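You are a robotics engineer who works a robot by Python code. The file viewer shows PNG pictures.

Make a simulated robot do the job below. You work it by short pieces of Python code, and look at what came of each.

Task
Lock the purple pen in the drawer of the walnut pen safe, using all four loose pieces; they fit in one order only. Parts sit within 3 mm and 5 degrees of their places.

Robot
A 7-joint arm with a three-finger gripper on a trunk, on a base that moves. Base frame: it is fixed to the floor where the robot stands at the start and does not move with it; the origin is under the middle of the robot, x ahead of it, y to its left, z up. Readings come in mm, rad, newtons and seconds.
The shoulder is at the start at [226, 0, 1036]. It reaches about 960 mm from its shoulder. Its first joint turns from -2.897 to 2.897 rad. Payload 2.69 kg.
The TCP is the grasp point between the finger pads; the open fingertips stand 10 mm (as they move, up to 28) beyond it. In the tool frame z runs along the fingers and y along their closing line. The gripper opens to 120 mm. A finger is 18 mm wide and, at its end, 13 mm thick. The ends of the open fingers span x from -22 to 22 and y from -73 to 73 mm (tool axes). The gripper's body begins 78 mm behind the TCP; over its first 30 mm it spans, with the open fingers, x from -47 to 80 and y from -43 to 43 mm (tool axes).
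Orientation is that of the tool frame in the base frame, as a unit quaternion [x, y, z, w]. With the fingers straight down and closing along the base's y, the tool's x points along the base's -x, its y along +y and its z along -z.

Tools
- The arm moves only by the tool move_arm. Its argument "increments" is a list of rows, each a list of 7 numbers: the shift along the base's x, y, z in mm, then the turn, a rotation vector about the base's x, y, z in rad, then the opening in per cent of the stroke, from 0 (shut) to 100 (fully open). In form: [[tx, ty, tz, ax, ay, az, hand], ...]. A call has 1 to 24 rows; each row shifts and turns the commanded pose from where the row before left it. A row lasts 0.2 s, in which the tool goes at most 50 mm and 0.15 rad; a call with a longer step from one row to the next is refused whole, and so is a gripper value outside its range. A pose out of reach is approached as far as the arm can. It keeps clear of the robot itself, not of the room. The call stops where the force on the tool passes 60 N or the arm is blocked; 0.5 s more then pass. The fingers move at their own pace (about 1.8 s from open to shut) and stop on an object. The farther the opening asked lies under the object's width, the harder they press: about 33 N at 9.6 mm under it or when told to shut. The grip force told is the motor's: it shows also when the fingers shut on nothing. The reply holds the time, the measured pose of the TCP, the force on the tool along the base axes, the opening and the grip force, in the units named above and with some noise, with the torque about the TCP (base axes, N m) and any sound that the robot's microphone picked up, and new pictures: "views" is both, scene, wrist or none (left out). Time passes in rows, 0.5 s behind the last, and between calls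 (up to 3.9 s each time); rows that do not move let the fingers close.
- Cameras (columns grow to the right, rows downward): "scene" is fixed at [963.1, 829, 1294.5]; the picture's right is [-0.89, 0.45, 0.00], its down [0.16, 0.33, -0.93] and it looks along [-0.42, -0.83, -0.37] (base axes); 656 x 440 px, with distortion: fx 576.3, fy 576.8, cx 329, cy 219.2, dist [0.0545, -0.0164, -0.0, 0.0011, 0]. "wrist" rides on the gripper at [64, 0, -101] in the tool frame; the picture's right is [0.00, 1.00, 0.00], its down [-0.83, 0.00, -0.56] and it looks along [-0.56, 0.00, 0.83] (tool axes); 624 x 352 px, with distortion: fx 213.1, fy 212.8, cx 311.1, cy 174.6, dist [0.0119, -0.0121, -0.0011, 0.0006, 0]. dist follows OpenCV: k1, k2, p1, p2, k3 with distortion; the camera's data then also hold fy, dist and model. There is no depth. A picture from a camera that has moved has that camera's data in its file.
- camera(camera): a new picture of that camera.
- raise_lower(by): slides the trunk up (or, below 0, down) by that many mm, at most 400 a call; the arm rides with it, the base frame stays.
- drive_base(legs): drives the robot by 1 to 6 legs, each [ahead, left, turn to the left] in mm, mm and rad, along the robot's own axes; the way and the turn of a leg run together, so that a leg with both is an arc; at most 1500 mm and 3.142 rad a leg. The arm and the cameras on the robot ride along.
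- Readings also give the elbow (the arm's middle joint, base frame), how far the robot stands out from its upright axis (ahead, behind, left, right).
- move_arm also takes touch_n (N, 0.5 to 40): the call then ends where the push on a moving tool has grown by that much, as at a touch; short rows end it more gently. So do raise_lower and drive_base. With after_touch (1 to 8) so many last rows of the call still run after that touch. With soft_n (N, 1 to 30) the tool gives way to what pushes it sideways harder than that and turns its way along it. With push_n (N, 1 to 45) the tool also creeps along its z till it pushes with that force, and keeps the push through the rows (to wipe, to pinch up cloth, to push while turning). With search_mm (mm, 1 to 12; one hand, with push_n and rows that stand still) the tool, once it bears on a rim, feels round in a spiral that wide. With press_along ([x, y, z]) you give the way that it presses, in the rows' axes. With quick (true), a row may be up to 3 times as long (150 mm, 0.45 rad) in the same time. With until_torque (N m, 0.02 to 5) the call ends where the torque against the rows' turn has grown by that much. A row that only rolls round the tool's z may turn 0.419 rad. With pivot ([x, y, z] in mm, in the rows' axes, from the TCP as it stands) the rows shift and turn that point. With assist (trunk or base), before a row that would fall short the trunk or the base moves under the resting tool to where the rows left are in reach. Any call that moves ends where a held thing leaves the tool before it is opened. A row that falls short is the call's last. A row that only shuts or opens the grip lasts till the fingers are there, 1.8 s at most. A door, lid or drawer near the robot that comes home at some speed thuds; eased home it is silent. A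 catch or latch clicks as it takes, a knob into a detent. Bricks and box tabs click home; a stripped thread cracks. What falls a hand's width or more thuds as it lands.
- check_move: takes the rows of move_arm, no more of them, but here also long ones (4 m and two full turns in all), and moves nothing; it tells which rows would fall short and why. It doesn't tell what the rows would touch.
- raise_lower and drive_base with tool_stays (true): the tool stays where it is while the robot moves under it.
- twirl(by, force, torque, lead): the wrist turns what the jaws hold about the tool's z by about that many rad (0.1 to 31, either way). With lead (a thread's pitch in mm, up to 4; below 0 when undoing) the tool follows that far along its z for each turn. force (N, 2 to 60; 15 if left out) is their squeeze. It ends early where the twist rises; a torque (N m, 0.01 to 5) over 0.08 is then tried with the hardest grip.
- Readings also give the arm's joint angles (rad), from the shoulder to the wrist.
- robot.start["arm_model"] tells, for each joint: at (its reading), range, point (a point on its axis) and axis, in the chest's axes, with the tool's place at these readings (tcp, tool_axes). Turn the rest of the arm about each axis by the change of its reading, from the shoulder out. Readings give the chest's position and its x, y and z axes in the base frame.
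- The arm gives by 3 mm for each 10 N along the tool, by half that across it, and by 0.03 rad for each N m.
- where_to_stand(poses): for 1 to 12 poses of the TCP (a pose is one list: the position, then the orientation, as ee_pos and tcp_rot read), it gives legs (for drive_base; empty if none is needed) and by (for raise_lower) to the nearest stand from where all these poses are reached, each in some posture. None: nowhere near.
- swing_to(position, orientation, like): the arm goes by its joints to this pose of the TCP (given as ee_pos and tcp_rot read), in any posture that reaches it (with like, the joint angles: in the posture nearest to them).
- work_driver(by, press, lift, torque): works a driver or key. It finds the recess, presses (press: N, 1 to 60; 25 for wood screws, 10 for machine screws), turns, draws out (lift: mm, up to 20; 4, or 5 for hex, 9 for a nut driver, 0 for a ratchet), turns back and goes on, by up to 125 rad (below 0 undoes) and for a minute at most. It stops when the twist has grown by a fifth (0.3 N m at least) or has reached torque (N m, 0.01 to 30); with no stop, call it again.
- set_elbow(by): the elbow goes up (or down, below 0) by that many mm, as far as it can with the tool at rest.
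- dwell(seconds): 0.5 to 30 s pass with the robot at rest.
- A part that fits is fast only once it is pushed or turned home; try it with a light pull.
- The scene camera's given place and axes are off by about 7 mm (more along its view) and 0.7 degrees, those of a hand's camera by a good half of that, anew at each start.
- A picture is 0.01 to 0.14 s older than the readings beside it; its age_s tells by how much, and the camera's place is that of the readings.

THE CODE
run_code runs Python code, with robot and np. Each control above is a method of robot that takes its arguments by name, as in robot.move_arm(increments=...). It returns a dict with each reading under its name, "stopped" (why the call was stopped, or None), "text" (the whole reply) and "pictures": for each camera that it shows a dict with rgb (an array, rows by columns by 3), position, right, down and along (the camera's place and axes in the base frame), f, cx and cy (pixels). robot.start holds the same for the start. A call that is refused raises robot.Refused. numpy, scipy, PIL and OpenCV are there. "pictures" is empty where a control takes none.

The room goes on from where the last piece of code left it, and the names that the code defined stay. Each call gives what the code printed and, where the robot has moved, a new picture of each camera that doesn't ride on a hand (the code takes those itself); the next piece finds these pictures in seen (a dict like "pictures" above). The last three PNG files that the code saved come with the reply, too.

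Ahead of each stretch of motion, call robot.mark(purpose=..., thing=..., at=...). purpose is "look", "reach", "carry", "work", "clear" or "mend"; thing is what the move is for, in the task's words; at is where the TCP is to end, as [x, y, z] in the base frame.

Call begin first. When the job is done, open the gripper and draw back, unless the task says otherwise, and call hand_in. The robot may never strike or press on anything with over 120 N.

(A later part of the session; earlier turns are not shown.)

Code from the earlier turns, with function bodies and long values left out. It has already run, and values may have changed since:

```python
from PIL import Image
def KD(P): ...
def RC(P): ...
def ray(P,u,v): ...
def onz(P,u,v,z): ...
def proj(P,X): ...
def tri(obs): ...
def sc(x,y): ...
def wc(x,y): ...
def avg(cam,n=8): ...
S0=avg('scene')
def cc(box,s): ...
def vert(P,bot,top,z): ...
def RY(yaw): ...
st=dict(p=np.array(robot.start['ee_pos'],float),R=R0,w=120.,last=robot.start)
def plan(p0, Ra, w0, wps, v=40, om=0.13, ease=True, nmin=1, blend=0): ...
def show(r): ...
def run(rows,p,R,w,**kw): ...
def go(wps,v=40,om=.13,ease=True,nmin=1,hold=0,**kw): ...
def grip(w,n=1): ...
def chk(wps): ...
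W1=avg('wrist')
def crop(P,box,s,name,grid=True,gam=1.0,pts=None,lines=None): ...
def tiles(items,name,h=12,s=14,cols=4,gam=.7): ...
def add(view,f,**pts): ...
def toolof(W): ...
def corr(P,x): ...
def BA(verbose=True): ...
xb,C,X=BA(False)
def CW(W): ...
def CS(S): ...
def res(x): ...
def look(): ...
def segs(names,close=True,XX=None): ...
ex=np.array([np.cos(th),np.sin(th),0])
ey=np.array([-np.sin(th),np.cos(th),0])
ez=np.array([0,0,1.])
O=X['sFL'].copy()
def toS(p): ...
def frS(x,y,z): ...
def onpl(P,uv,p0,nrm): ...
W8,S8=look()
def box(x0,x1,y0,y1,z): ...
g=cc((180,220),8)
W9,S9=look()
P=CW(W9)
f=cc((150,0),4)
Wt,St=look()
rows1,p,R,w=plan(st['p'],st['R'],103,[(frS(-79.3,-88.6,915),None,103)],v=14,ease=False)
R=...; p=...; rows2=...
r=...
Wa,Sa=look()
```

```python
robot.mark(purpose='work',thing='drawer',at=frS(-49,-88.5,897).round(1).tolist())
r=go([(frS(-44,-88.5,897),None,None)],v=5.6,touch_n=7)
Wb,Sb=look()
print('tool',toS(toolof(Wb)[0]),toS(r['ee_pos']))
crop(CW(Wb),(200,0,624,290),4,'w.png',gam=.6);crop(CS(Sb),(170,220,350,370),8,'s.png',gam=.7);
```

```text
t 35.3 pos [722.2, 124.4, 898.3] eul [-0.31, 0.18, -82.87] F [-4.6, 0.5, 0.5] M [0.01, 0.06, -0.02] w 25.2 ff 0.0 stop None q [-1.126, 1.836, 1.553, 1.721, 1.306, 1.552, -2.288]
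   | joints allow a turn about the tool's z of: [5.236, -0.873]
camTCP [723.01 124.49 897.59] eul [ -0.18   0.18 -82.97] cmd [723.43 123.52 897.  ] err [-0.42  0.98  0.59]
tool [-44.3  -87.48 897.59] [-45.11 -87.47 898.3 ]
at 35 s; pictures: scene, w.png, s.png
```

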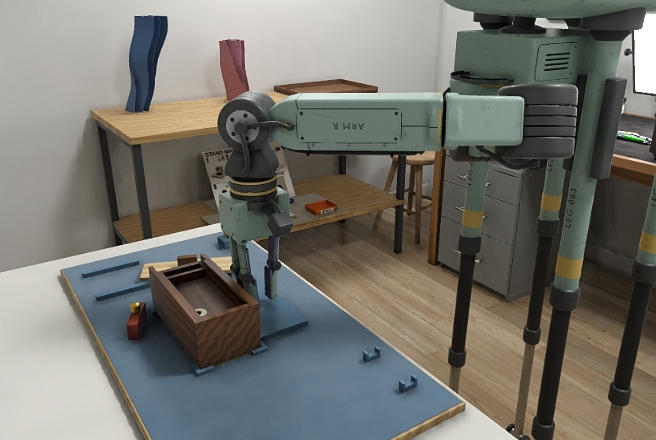

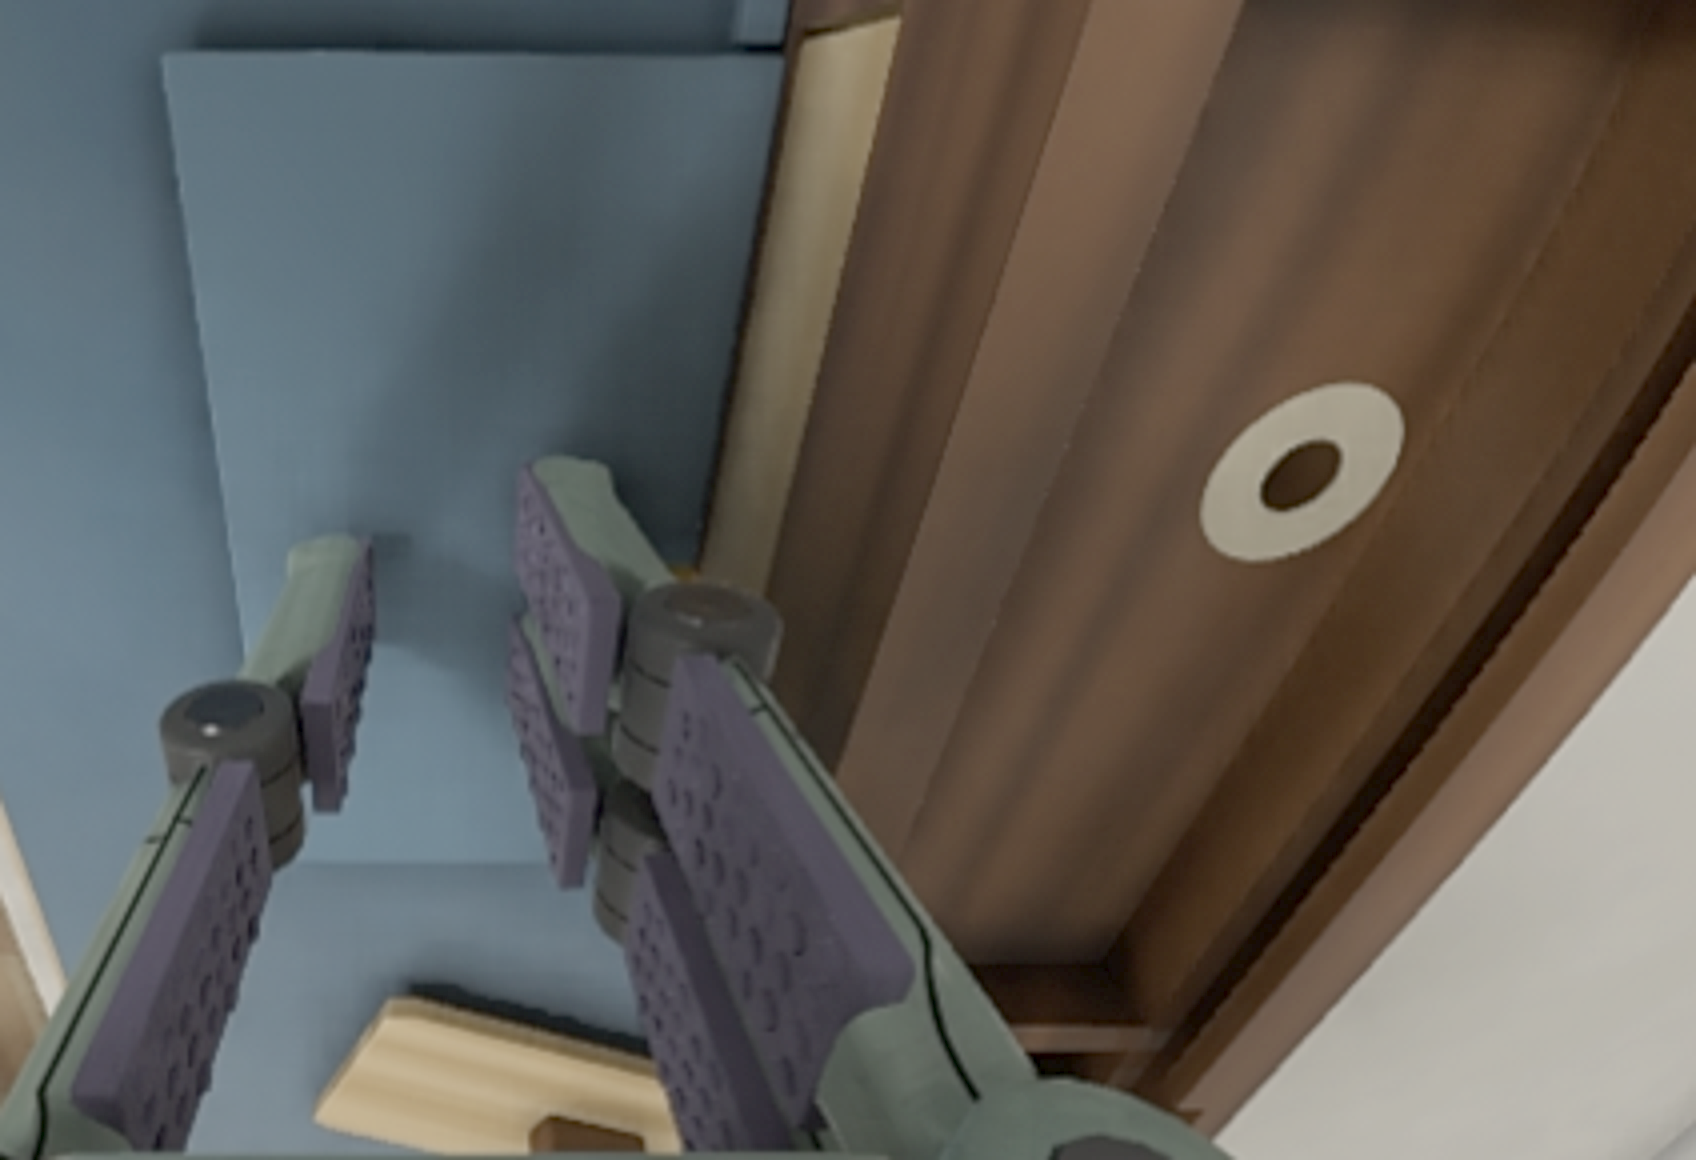

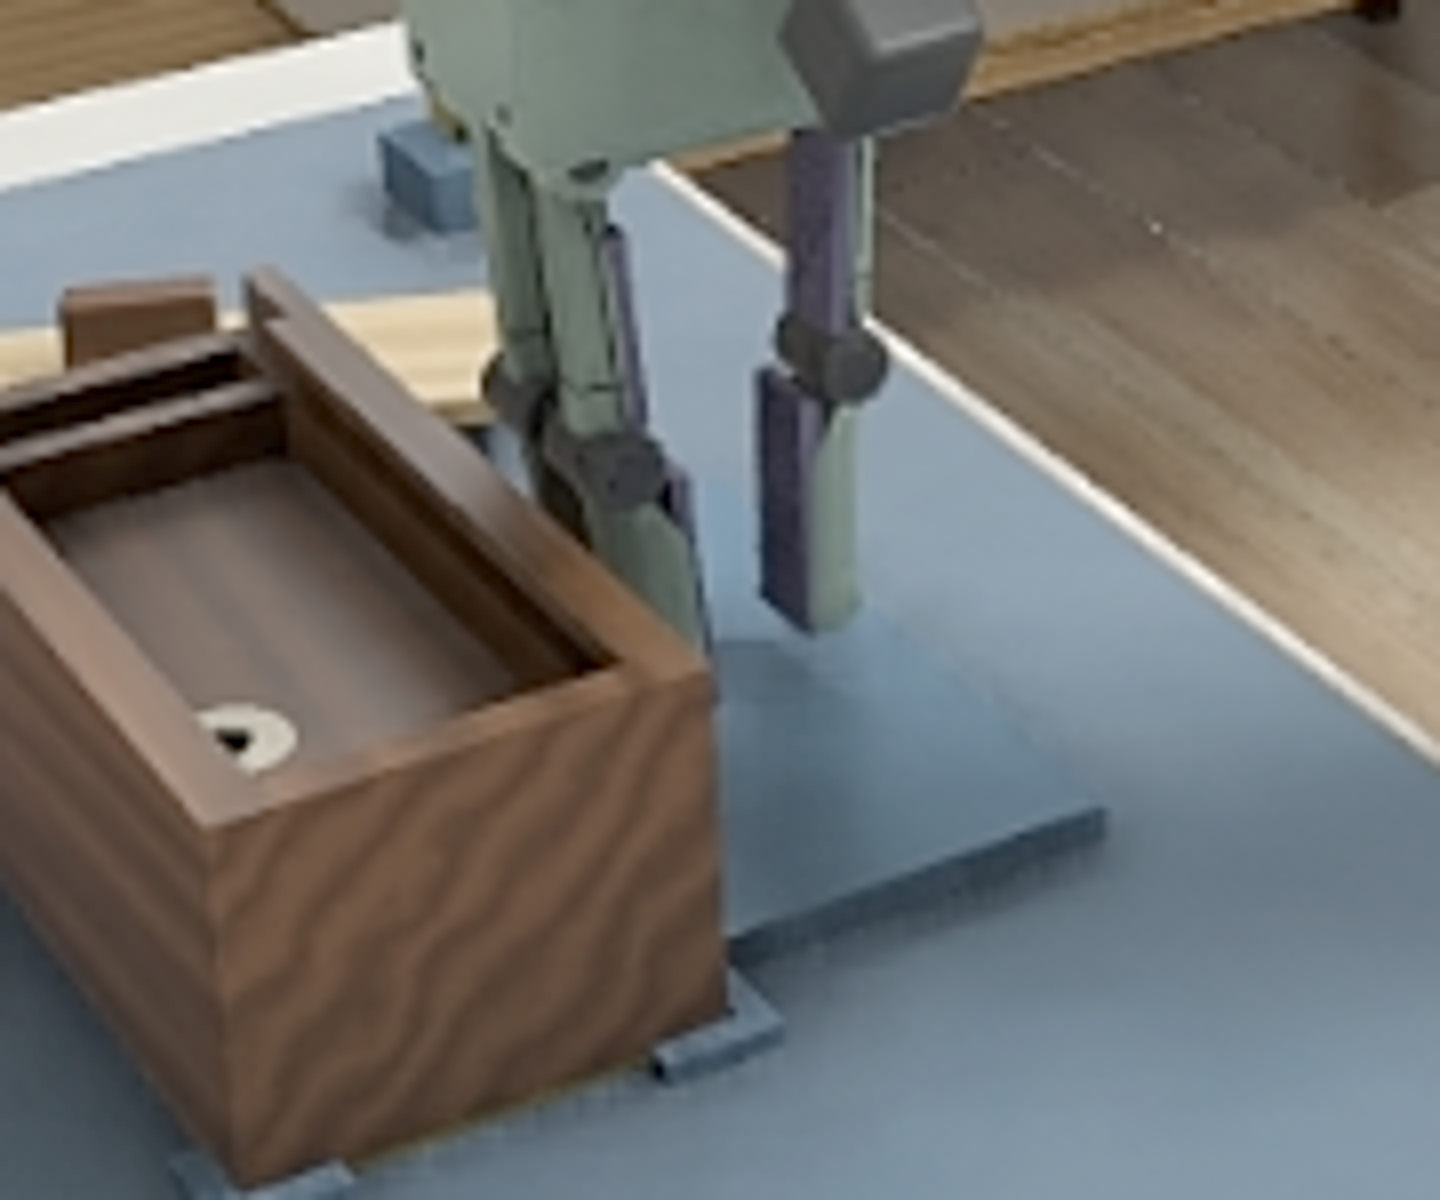

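```python
P=CW(Wb);f=cc((200,0),4)
for nm,p,z in [('drbot',(805,42),859.3),('drbot',(702,565),859.3),('apron',(783,58),858.8),('apron',(696,555),858.8),('apL',(162,52),858.8),('ring',(1302,471),898.7),('hole',(1301,475),898.7),('holeT',(1322,439),898.7),('holeB',(1280,511),898.7),('ringT',(1350,381),898.7),('ringB',(1255,562),898.7),('wall',(1107,962),898.7),('wall',(1440,415),898.7),('frontout',(1090,2),922),('frontout',(838,775),922),('frontin',(1243,2),922),('frontin',(902,865),922),('rearout',(1694,575),922),('rearout',(1215,1140),922),('rearin',(1694,480),922),('rearin',(1177,1110),922),('rearnotch',(1202,1110),922),('opentop',(900,18),890.4)]:
    print(nm,toS(onz(P,*f(*p),z)))
crop(P,(440,60,624,290),6,'w.png',gam=.5);crop(S0,(212,222,244,252),30,'s.png',gam=.7);crop(W1,(100,40,160,95),16,'w2.png',gam=.7);
```

```text
drbot [  1.33 -13.77 859.3 ]
drbot [  0.6  -87.59 859.3 ]
apron [ -1.01 -15.43 858.8 ]
apron [ -0.63 -85.89 858.8 ]
apL [-82.6  -15.09 858.8 ]
ring [ 57.73 -57.13 898.7 ]
hole [ 57.88 -57.62 898.7 ]
holeT [ 58.02 -53.27 898.7 ]
holeB [ 57.75 -62.18 898.7 ]
ringT [ 57.59 -46.64 898.7 ]
ringB [ 58.2  -69.02 898.7 ]
wall [  72.48 -145.97  898.7 ]
wall [ 70.73 -50.25 898.7 ]
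frontout [  0.18 -15.75 922.  ]
frontout [  0.25 -85.29 922.  ]
frontin [ 11.23 -15.46 922.  ]
frontin [ 11.87 -99.55 922.  ]
rearout [ 82.85 -59.35 922.  ]
rearout [  82.96 -162.46  922.  ]
rearin [ 74.73 -49.38 922.  ]
rearin [  72.18 -153.5   922.  ]
rearnotch [  76.28 -153.57  922.  ]
opentop [  0.07 -14.   890.4 ]
at 35 s; pictures: w.png, s.png, w2.png
```

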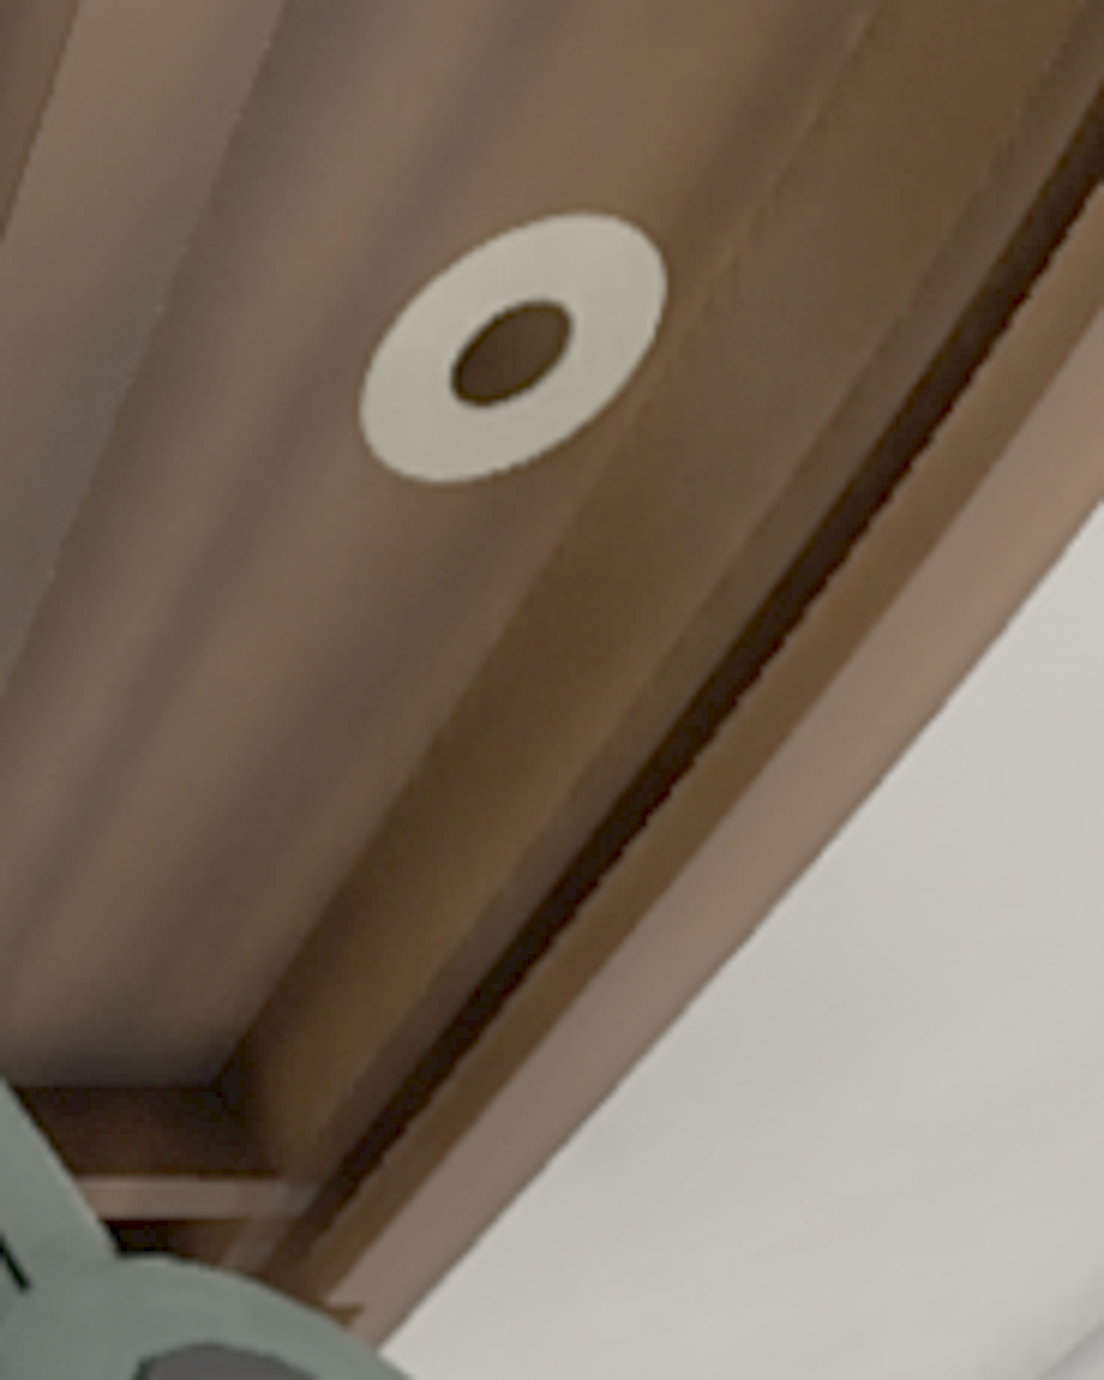

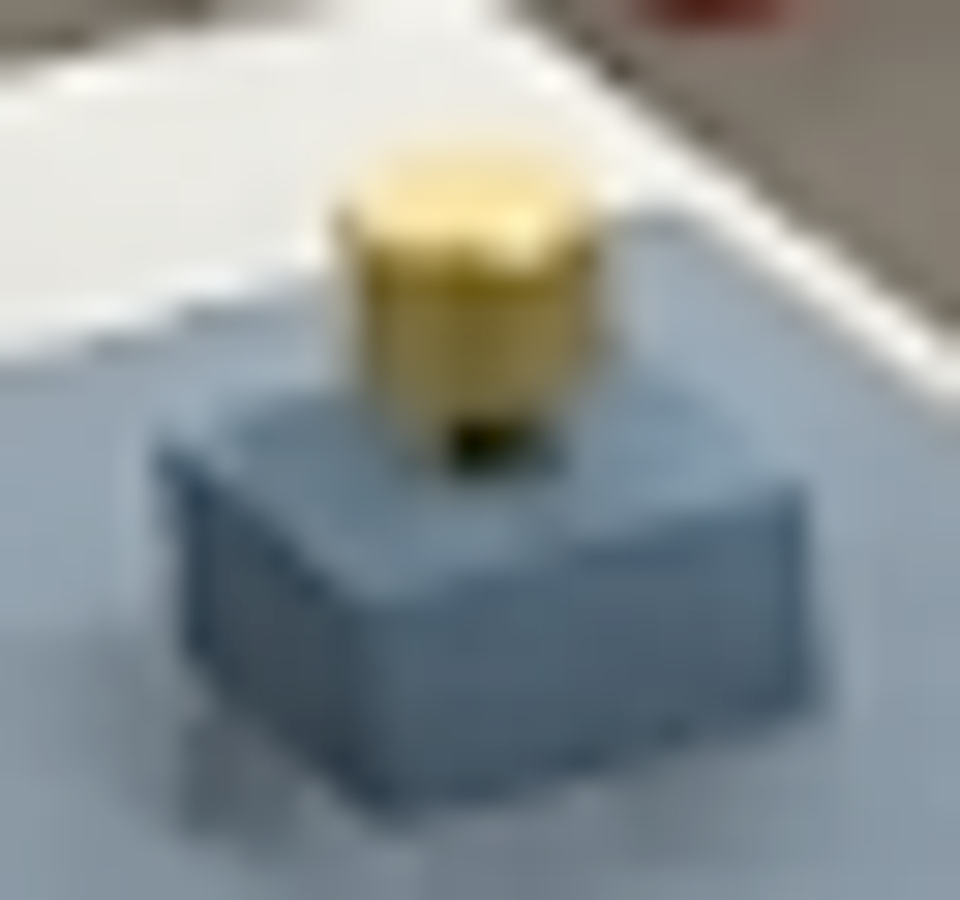

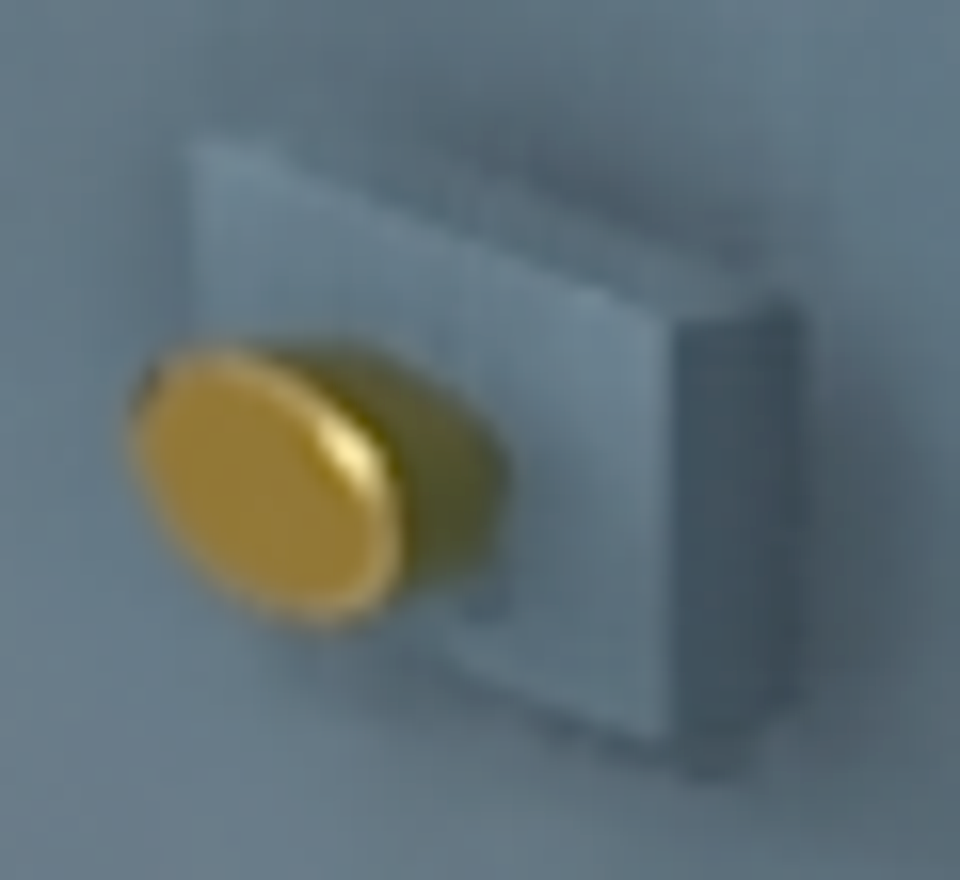

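```python
pin=X['pin'].copy()
chk([(frS(-60,-95,915),RY(275)),(pin+[0,0,42],RY(187)),(pin+[0,0,22],RY(187)),(pin+[0,0,100],RY(187)),(frS(58,-58,990),RY(187)),(frS(58,-58,950),RY(187)),(frS(58,-58,990),RY(187)),((790,-48,890),RY(165)),(frS(42,-260,950),RY(97)),(frS(42,-80,950),RY(97)),((890,85,910),RY(161)),((890,85,910),RY(71)),(frS(42,-163,960),RY(7))])
robot.mark(purpose='reach',thing='brass pin',at=(pin+[0,0,22]).round(1).tolist())
r=go([(frS(-58,-89,902),None,None),(frS(-70,-120,935),RY(265),None),(pin+[2,15,52],RY(192),None),(pin+[0,0,40],RY(187),None)],v=30,hold=1)
Wc,Sc=look()
Image.fromarray(Wc['rgb']).resize((1872,1056),Image.BICUBIC).save('w.png');crop(CW(Wc),(260,80,365,190),10,'w2.png',gam=.7,pts=[pin]);crop(CS(Sc),(195,180,265,255),12,'s.png',gam=.7);
```

```text
every row is in reach
t 38.7 pos [694.6, -120.1, 924.6] eul [-0.23, 0.01, -172.66] F [0.1, -0.3, 0.6] M [-0.03, 0.0, 0.02] w 25.5 ff 0.1 stop None q [-0.681, 1.81, 1.436, 1.81, 1.307, 1.648, -1.281]
   | joints allow a turn about the tool's z of: [4.189, -1.745]
camTCP [ 694.18 -120.86  926.33] eul [  -0.35    0.06 -172.69] cmd [ 694.14 -121.5   924.45] err [0.04 0.64 1.88]
at 39 s; pictures: scene, w.png, w2.png, s.png
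```

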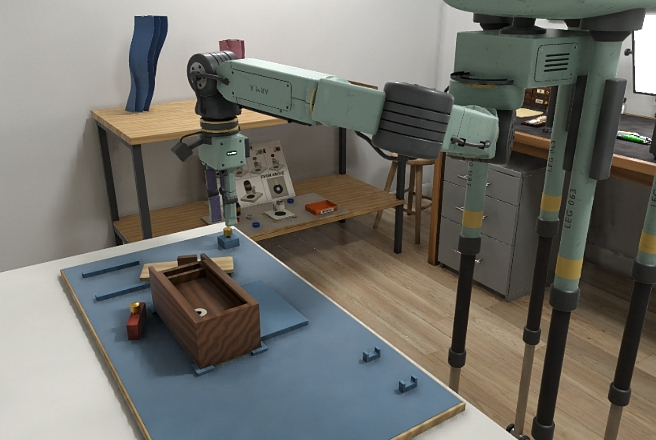

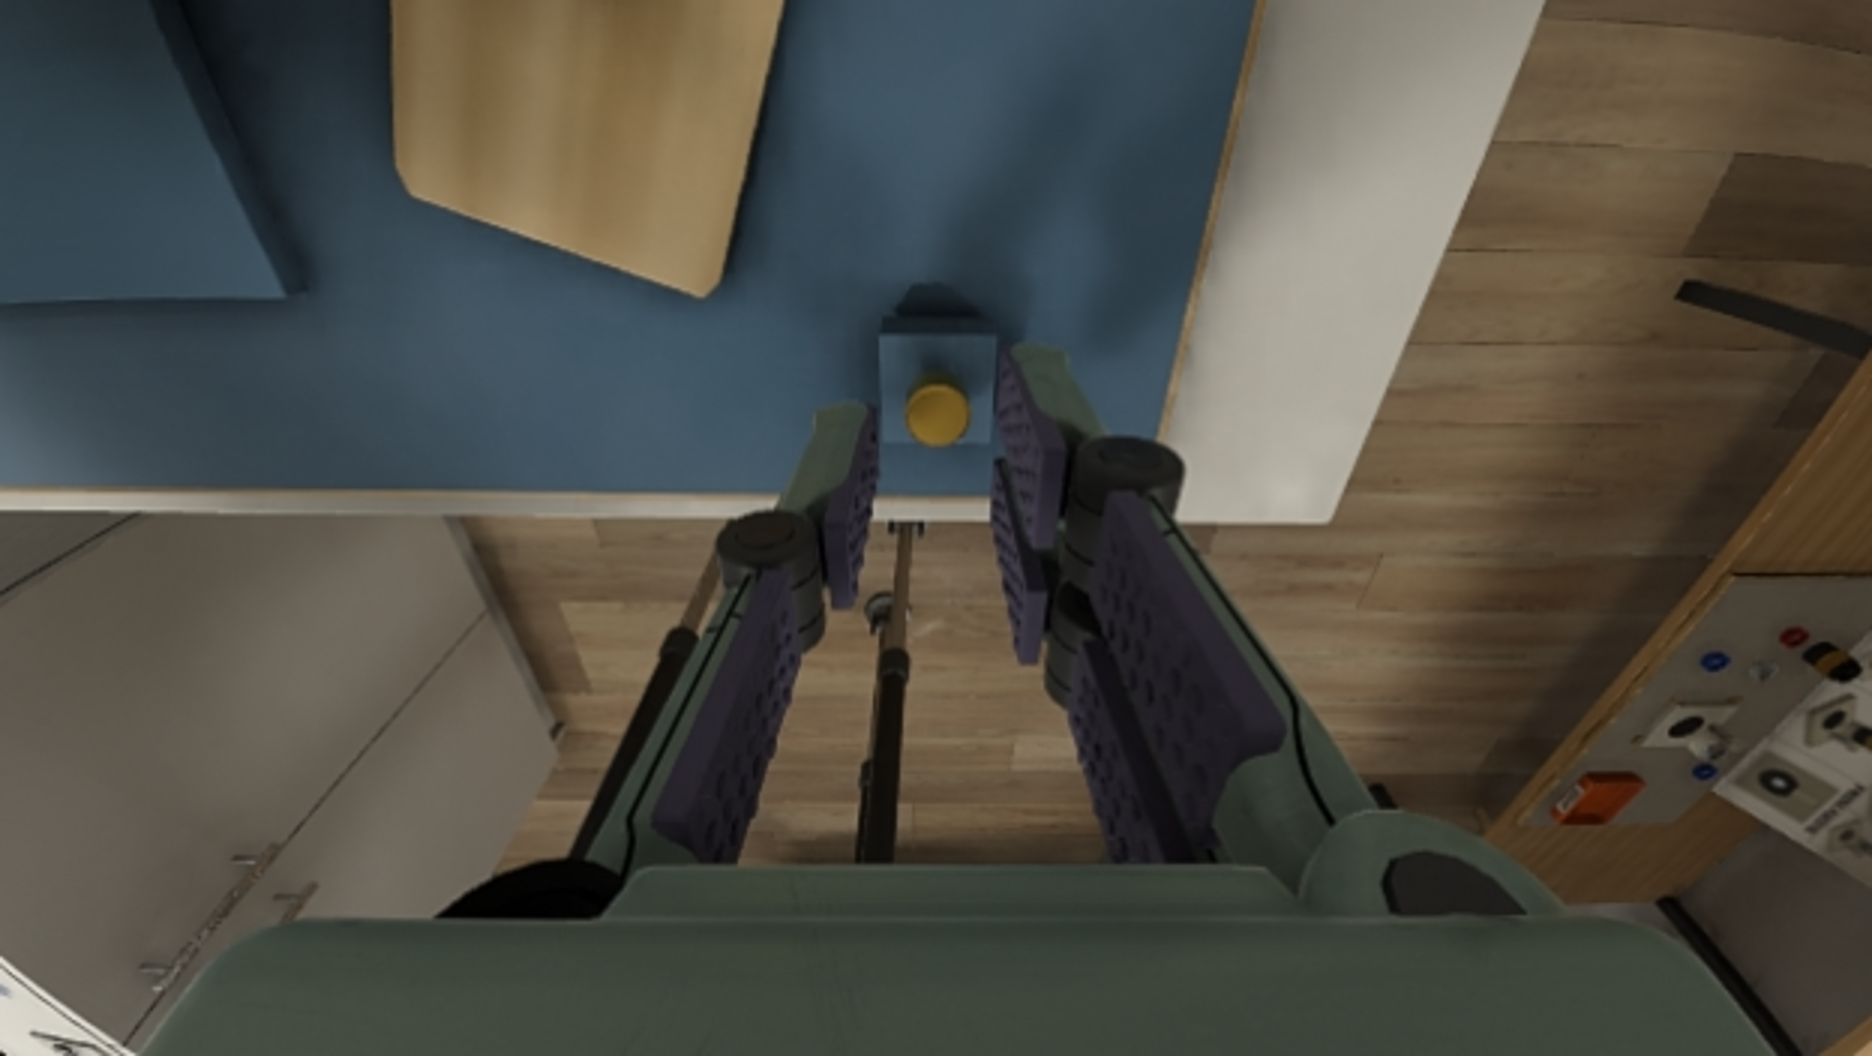

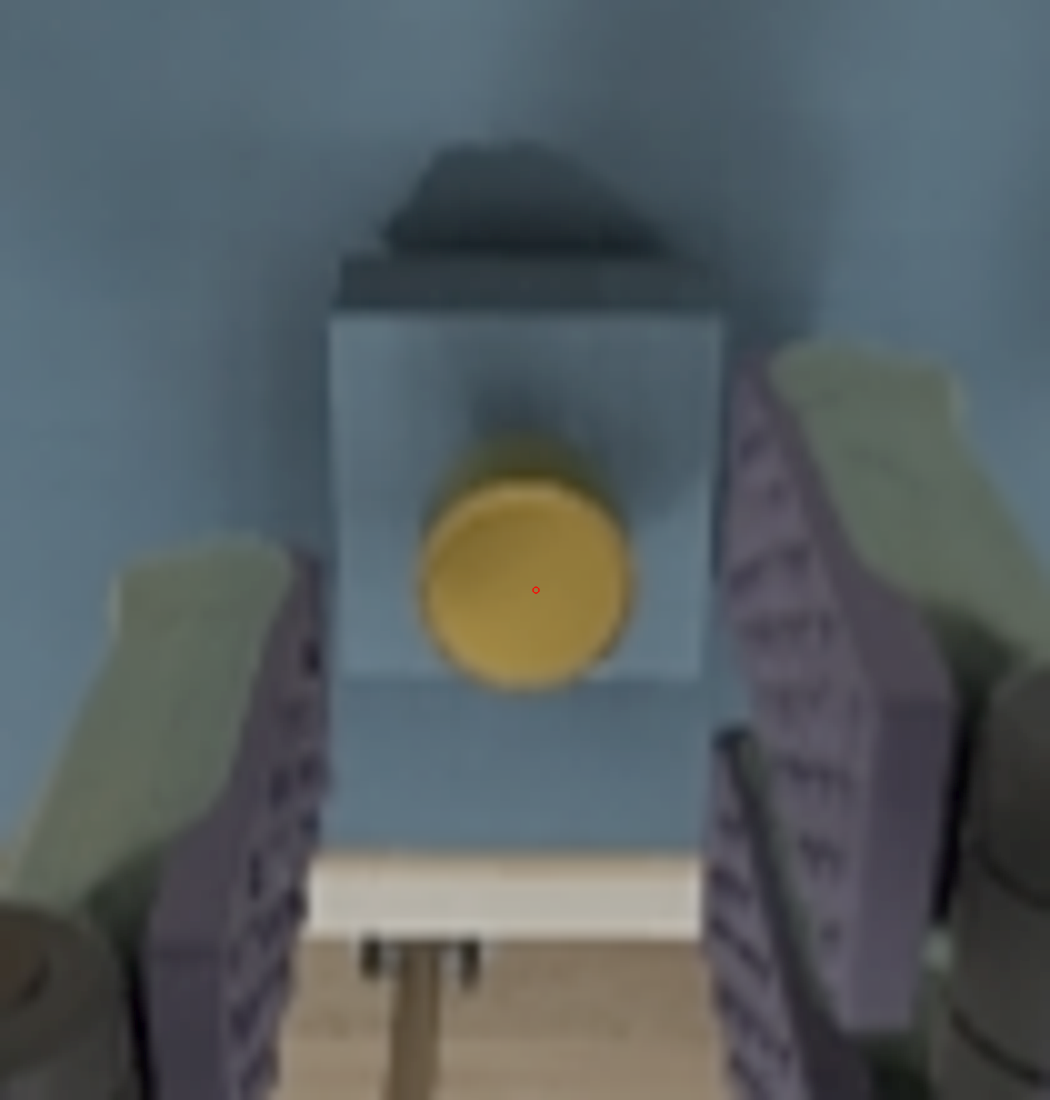

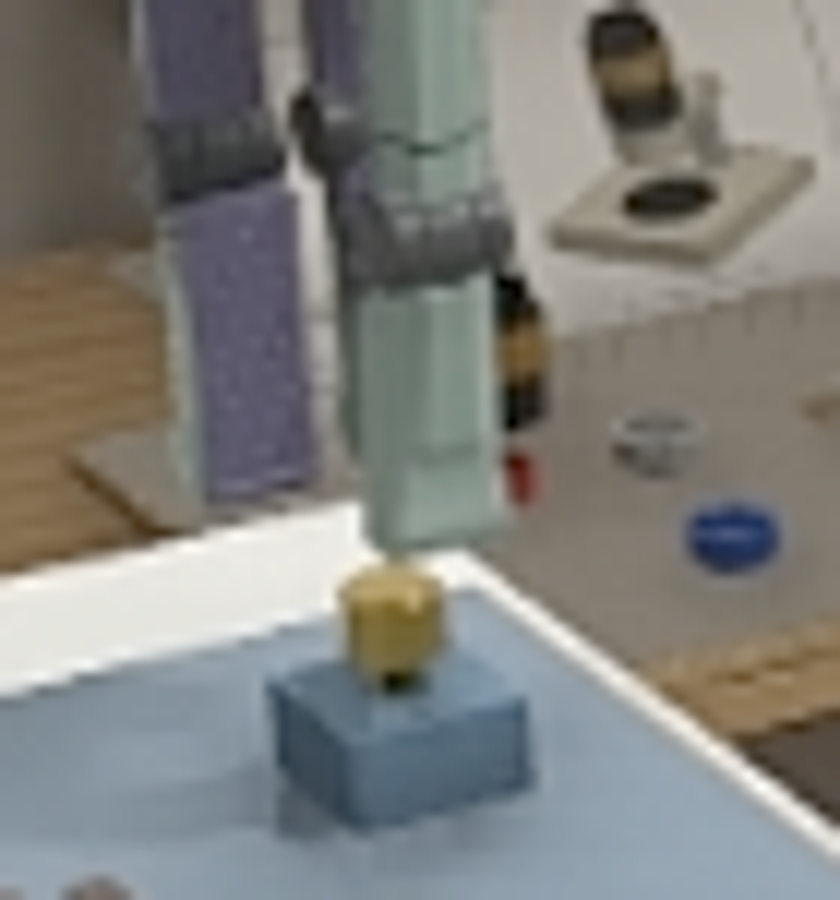

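```python
P=CW(Wc);f=cc((260,80),10);g=cc((195,180),12)
pt,e=tri([(P,*f(526,584)),(CS(Sc),*g(392,585))]);print(pt,e)
print(tri([(P,*f(526,584)),(C['W1'],*cc((100,40),16)(264,486)),(C['S'],*cc((212,222),30)(472,205))]))
t,Rt=toolof(Wc);print('pin in tool',Rt.T@(pt-t))
for x,p in [(22,(203,503)),(4,(315,487))]:
    print(proj(CS(Sc),t+Rt@[x,12.75,27])[0],g(*p), Rt.T@(onpl(CS(Sc),g(*p),t+Rt@[0,12.75,0],Rt[:,1])-t))
print('dia',np.linalg.norm(onz(P,*f(417,584),884)-onz(P,*f(635,584),884)))
print('block',tri([(P,*f(328,315)),(C['S'],*cc((212,222),30)(370,605))]),tri([(P,*f(724,315)),(C['S'],*cc((212,222),30)(150,430))]))
```

```text
[ 694.8 -120.8  884.7] [0.2, 0.2]
(array([ 694.3, -121.2,  884.2]), [0.5, 0.5, 0.5])
pin in tool [ 0.58  0.27 41.63]
[212.9  221.18] (211.45833333333334, 221.45833333333334) [24.76 12.75 26.9 ]
[222.13 219.07] (220.79166666666666, 220.125) [ 6.75 12.75 28.44]
dia 15.862541009591984
block (array([ 707.2, -104.1,  867.4]), [0.5, 0.5]) (array([ 711.7, -133.6,  868.3]), [0.8, 0.8])
at 39 s; pictures: none, as the robot has not moved
```

```python
r=go([(st['p']+[0,0,-19],None,None)],v=9)
Wd,Sd=look()
crop(CW(Wd),(260,80,365,190),10,'w2.png',gam=.7,pts=[pt]);crop(CS(Sd),(195,180,265,255),12,'s.png',gam=.7);
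t,Rt=toolof(Wd);print(proj(CW(Wd),[t+Rt@[0,0,22]]))
```

```text
t 39.8 pos [694.5, -119.0, 905.4] eul [-0.23, 0.01, -173.12] F [0.3, -0.6, -0.4] M [0.02, 0.0, -0.03] w 25.5 ff 0.2 stop None q [-0.688, 1.785, 1.464, 1.829, 1.335, 1.62, -1.278]
   | joints allow a turn about the tool's z of: [4.189, -1.745]
camTCP [ 694.94 -120.02  906.25] eul [  -0.19    0.04 -172.98] cmd [ 694.14 -121.5   905.45] err [0.8  1.48 0.81]
[[312.05 150.96]]
at 40 s; pictures: scene, w2.png, s.png
```

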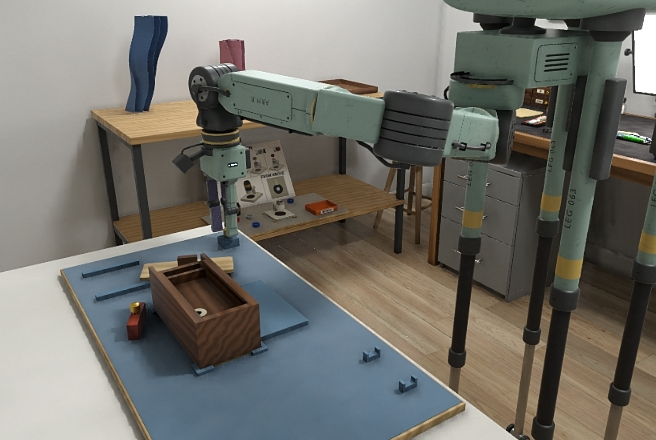

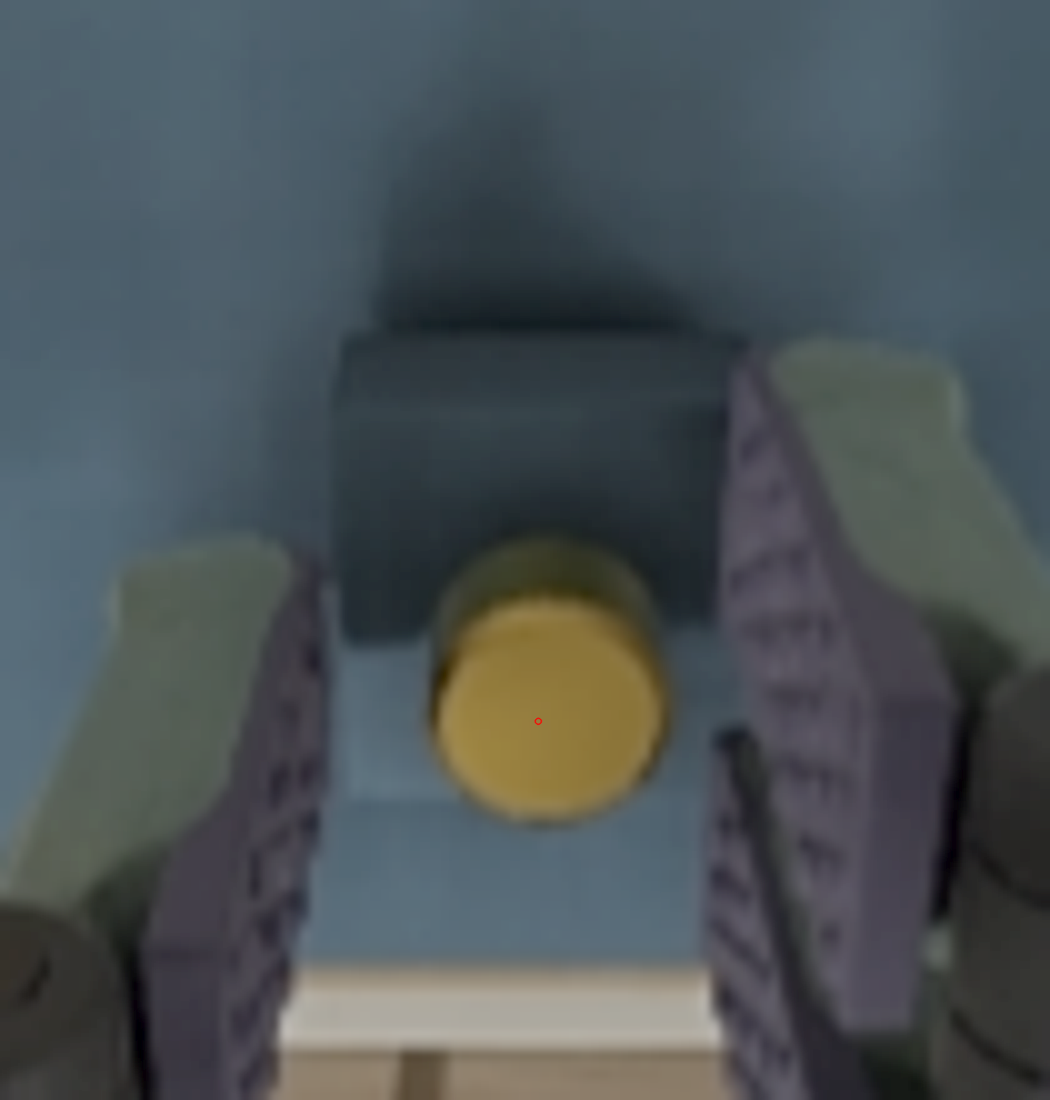

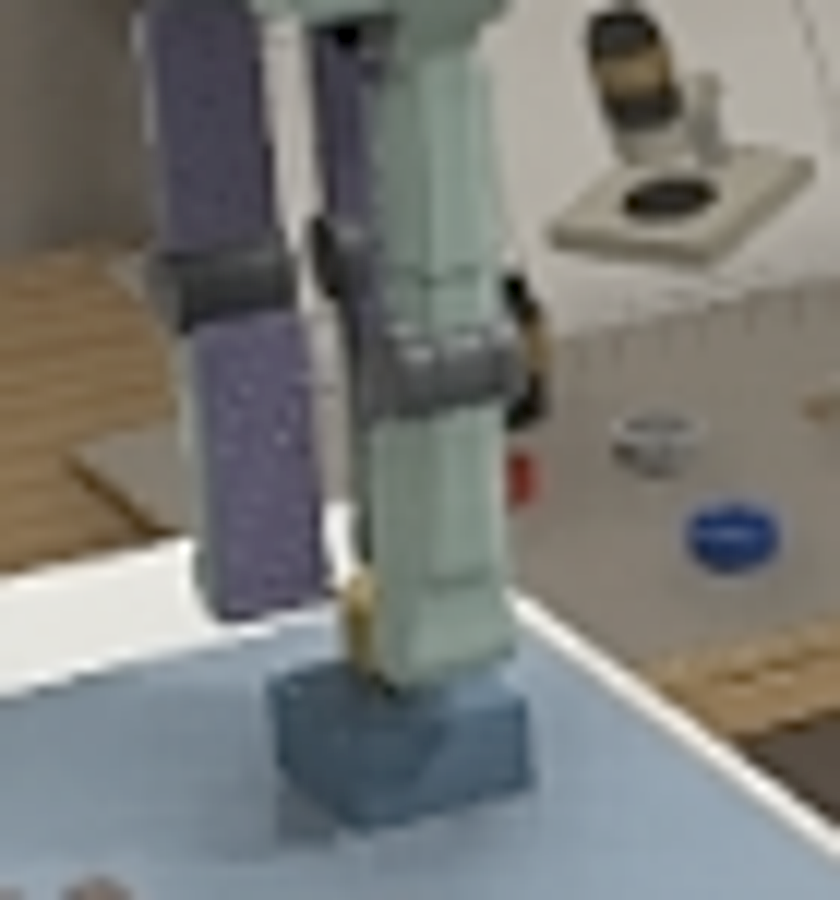

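```python
r=grip(10.5,2)
We,Se=look()
robot.mark(purpose='carry',thing='brass pin',at=frS(58.5,-58.5,950).round(1).tolist())
if 12<r['width']<17:
    r=go([(st['p']+[0,0,30],None,None)],v=12)
Wf,Sf=look()
Image.fromarray(np.hstack([crop(We,(270,90,355,190),9,None,gam=.7),crop(Wf,(270,90,355,190),9,None,gam=.7)])).save('w2.png');crop(CS(Sf),(195,180,265,255),12,'s.png',gam=.7);
```

```text
t 40.8 pos [694.6, -119.0, 905.3] eul [-0.23, 0.01, -173.12] F [0.7, 0.3, 0.6] M [-0.03, 0.0, 0.02] w 14.6 ff 11.6 stop None q [-0.688, 1.785, 1.464, 1.829, 1.337, 1.62, -1.278]
   | mean force: [0.29, 0.16, 0.21] | joints allow a turn about the tool's z of: [4.189, -1.745]
camTCP [ 695.05 -120.01  906.15] eul [  -0.19    0.05 -172.99] cmd [ 694.14 -121.5   905.45] err [0.91 1.49 0.7 ]
t 41.9 pos [694.3, -118.4, 935.6] eul [-0.23, 0.01, -173.12] F [-0.8, 0.0, 0.6] M [0.02, 0.01, -0.03] w 14.6 ff 11.7 stop None q [-0.682, 1.81, 1.414, 1.801, 1.3, 1.669, -1.271]
   | joints allow a turn about the tool's z of: [4.189, -1.745]
camTCP [ 695.36 -119.13  935.99] eul [  -0.29    0.01 -172.99] cmd [ 694.14 -121.5   935.45] err [1.22 2.37 0.54]
at 42 s; pictures: scene, w2.png, s.png
```

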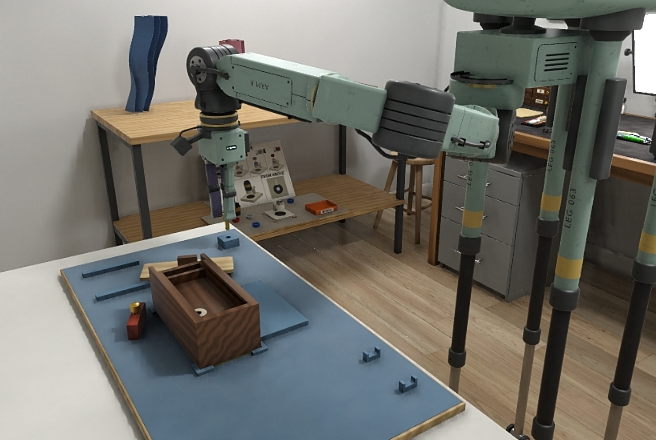

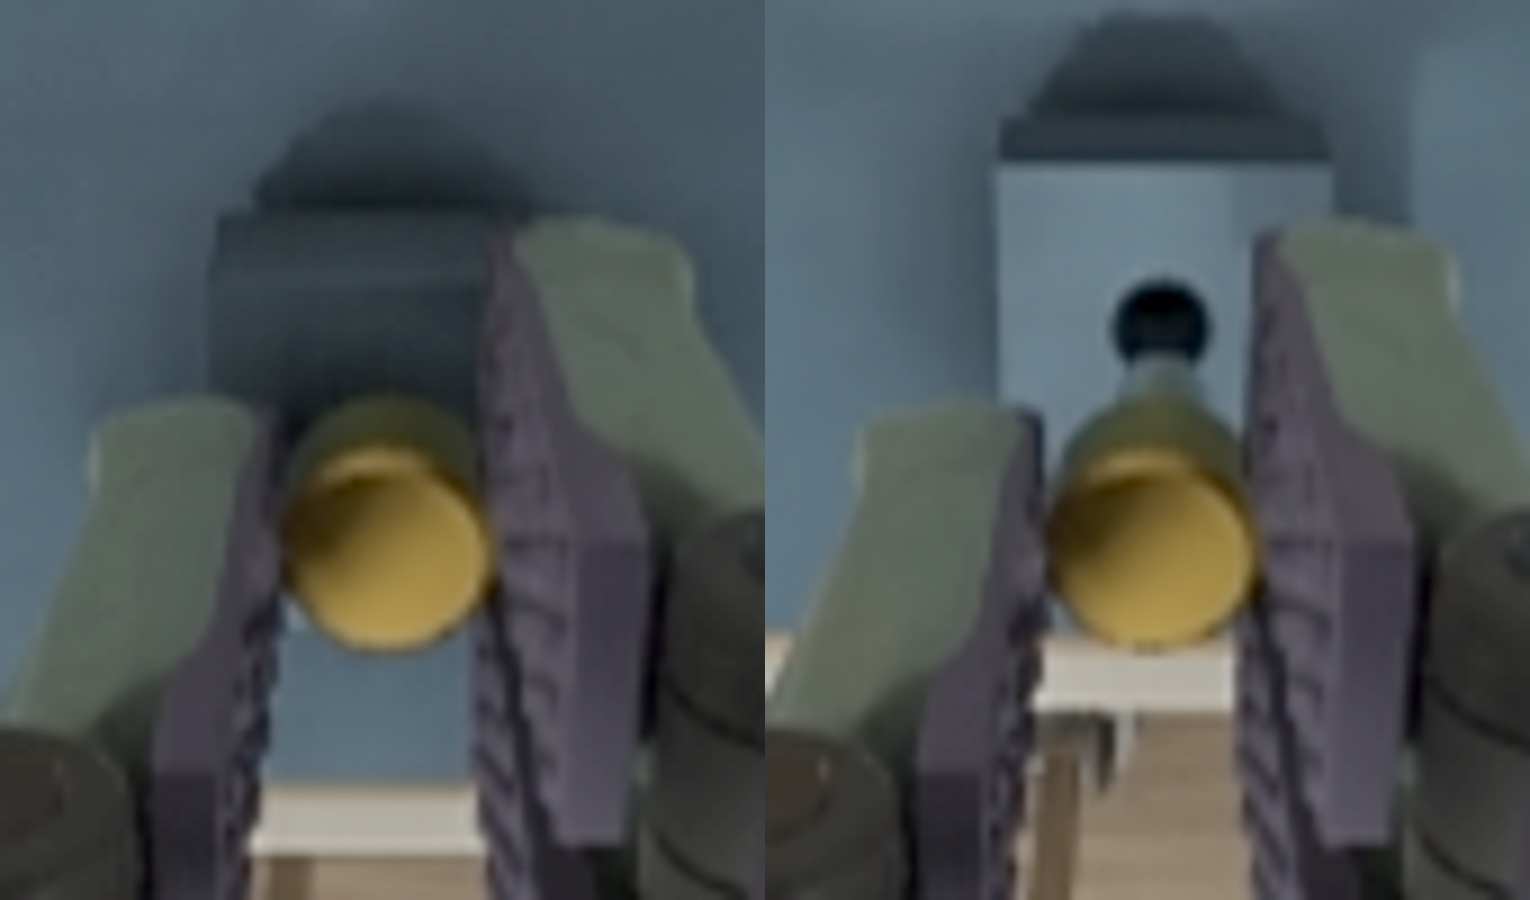

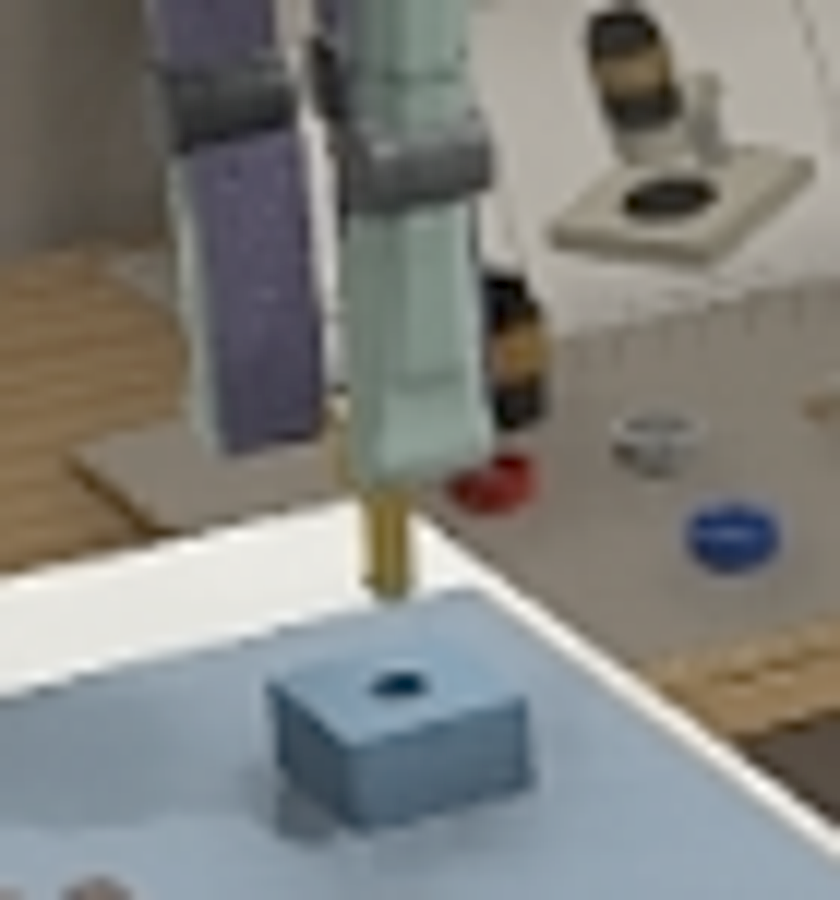

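```python
r=go([(frS(-80,-290,965),None,None),(frS(-20,-190,995),None,None),(frS(48,-73,997),None,None),(frS(58,-57.3,986),None,None)],v=36,ease=False)
r=go([(frS(58,-57.3,957),None,None)],v=10,hold=1)
Wg,Sg=look()
print('tool',toS(toolof(Wg)[0]),toS(r['ee_pos']))
Image.fromarray(Wg['rgb']).resize((1872,1056),Image.BICUBIC).save('w.png')
crop(Wg,(270,90,355,190),11,'w2.png',gam=.7);crop(CS(Sg),(165,265,235,335),14,'s.png',gam=.7);
```

```text
t 44.5 pos [820.1, 169.3, 985.9] eul [-0.34, 0.02, -173.12] F [0.0, 0.0, 0.1] M [-0.02, 0.05, -0.03] w 14.6 ff 11.2 stop None q [-0.864, 1.824, 1.429, 1.131, 1.401, 1.806, -0.424]
   | joints allow a turn about the tool's z of: [3.316, -2.618]
t 45.8 pos [820.7, 167.7, 959.3] eul [-0.23, 0.01, -173.12] F [-1.0, 0.1, 0.1] M [-0.04, -0.01, -0.01] w 14.6 ff 11.2 stop None q [-0.88, 1.789, 1.447, 1.178, 1.415, 1.77, -0.447]
   | joints allow a turn about the tool's z of: [3.316, -2.618]
camTCP [821.85 168.84 959.84] eul [  -0.18    0.05 -173.05] cmd [820.86 166.91 957.  ] err [0.98 1.93 2.84]
tool [ 59.21 -55.51 959.84] [ 57.93 -56.5  959.3 ]
at 46 s; pictures: scene, w.png, w2.png, s.png
```

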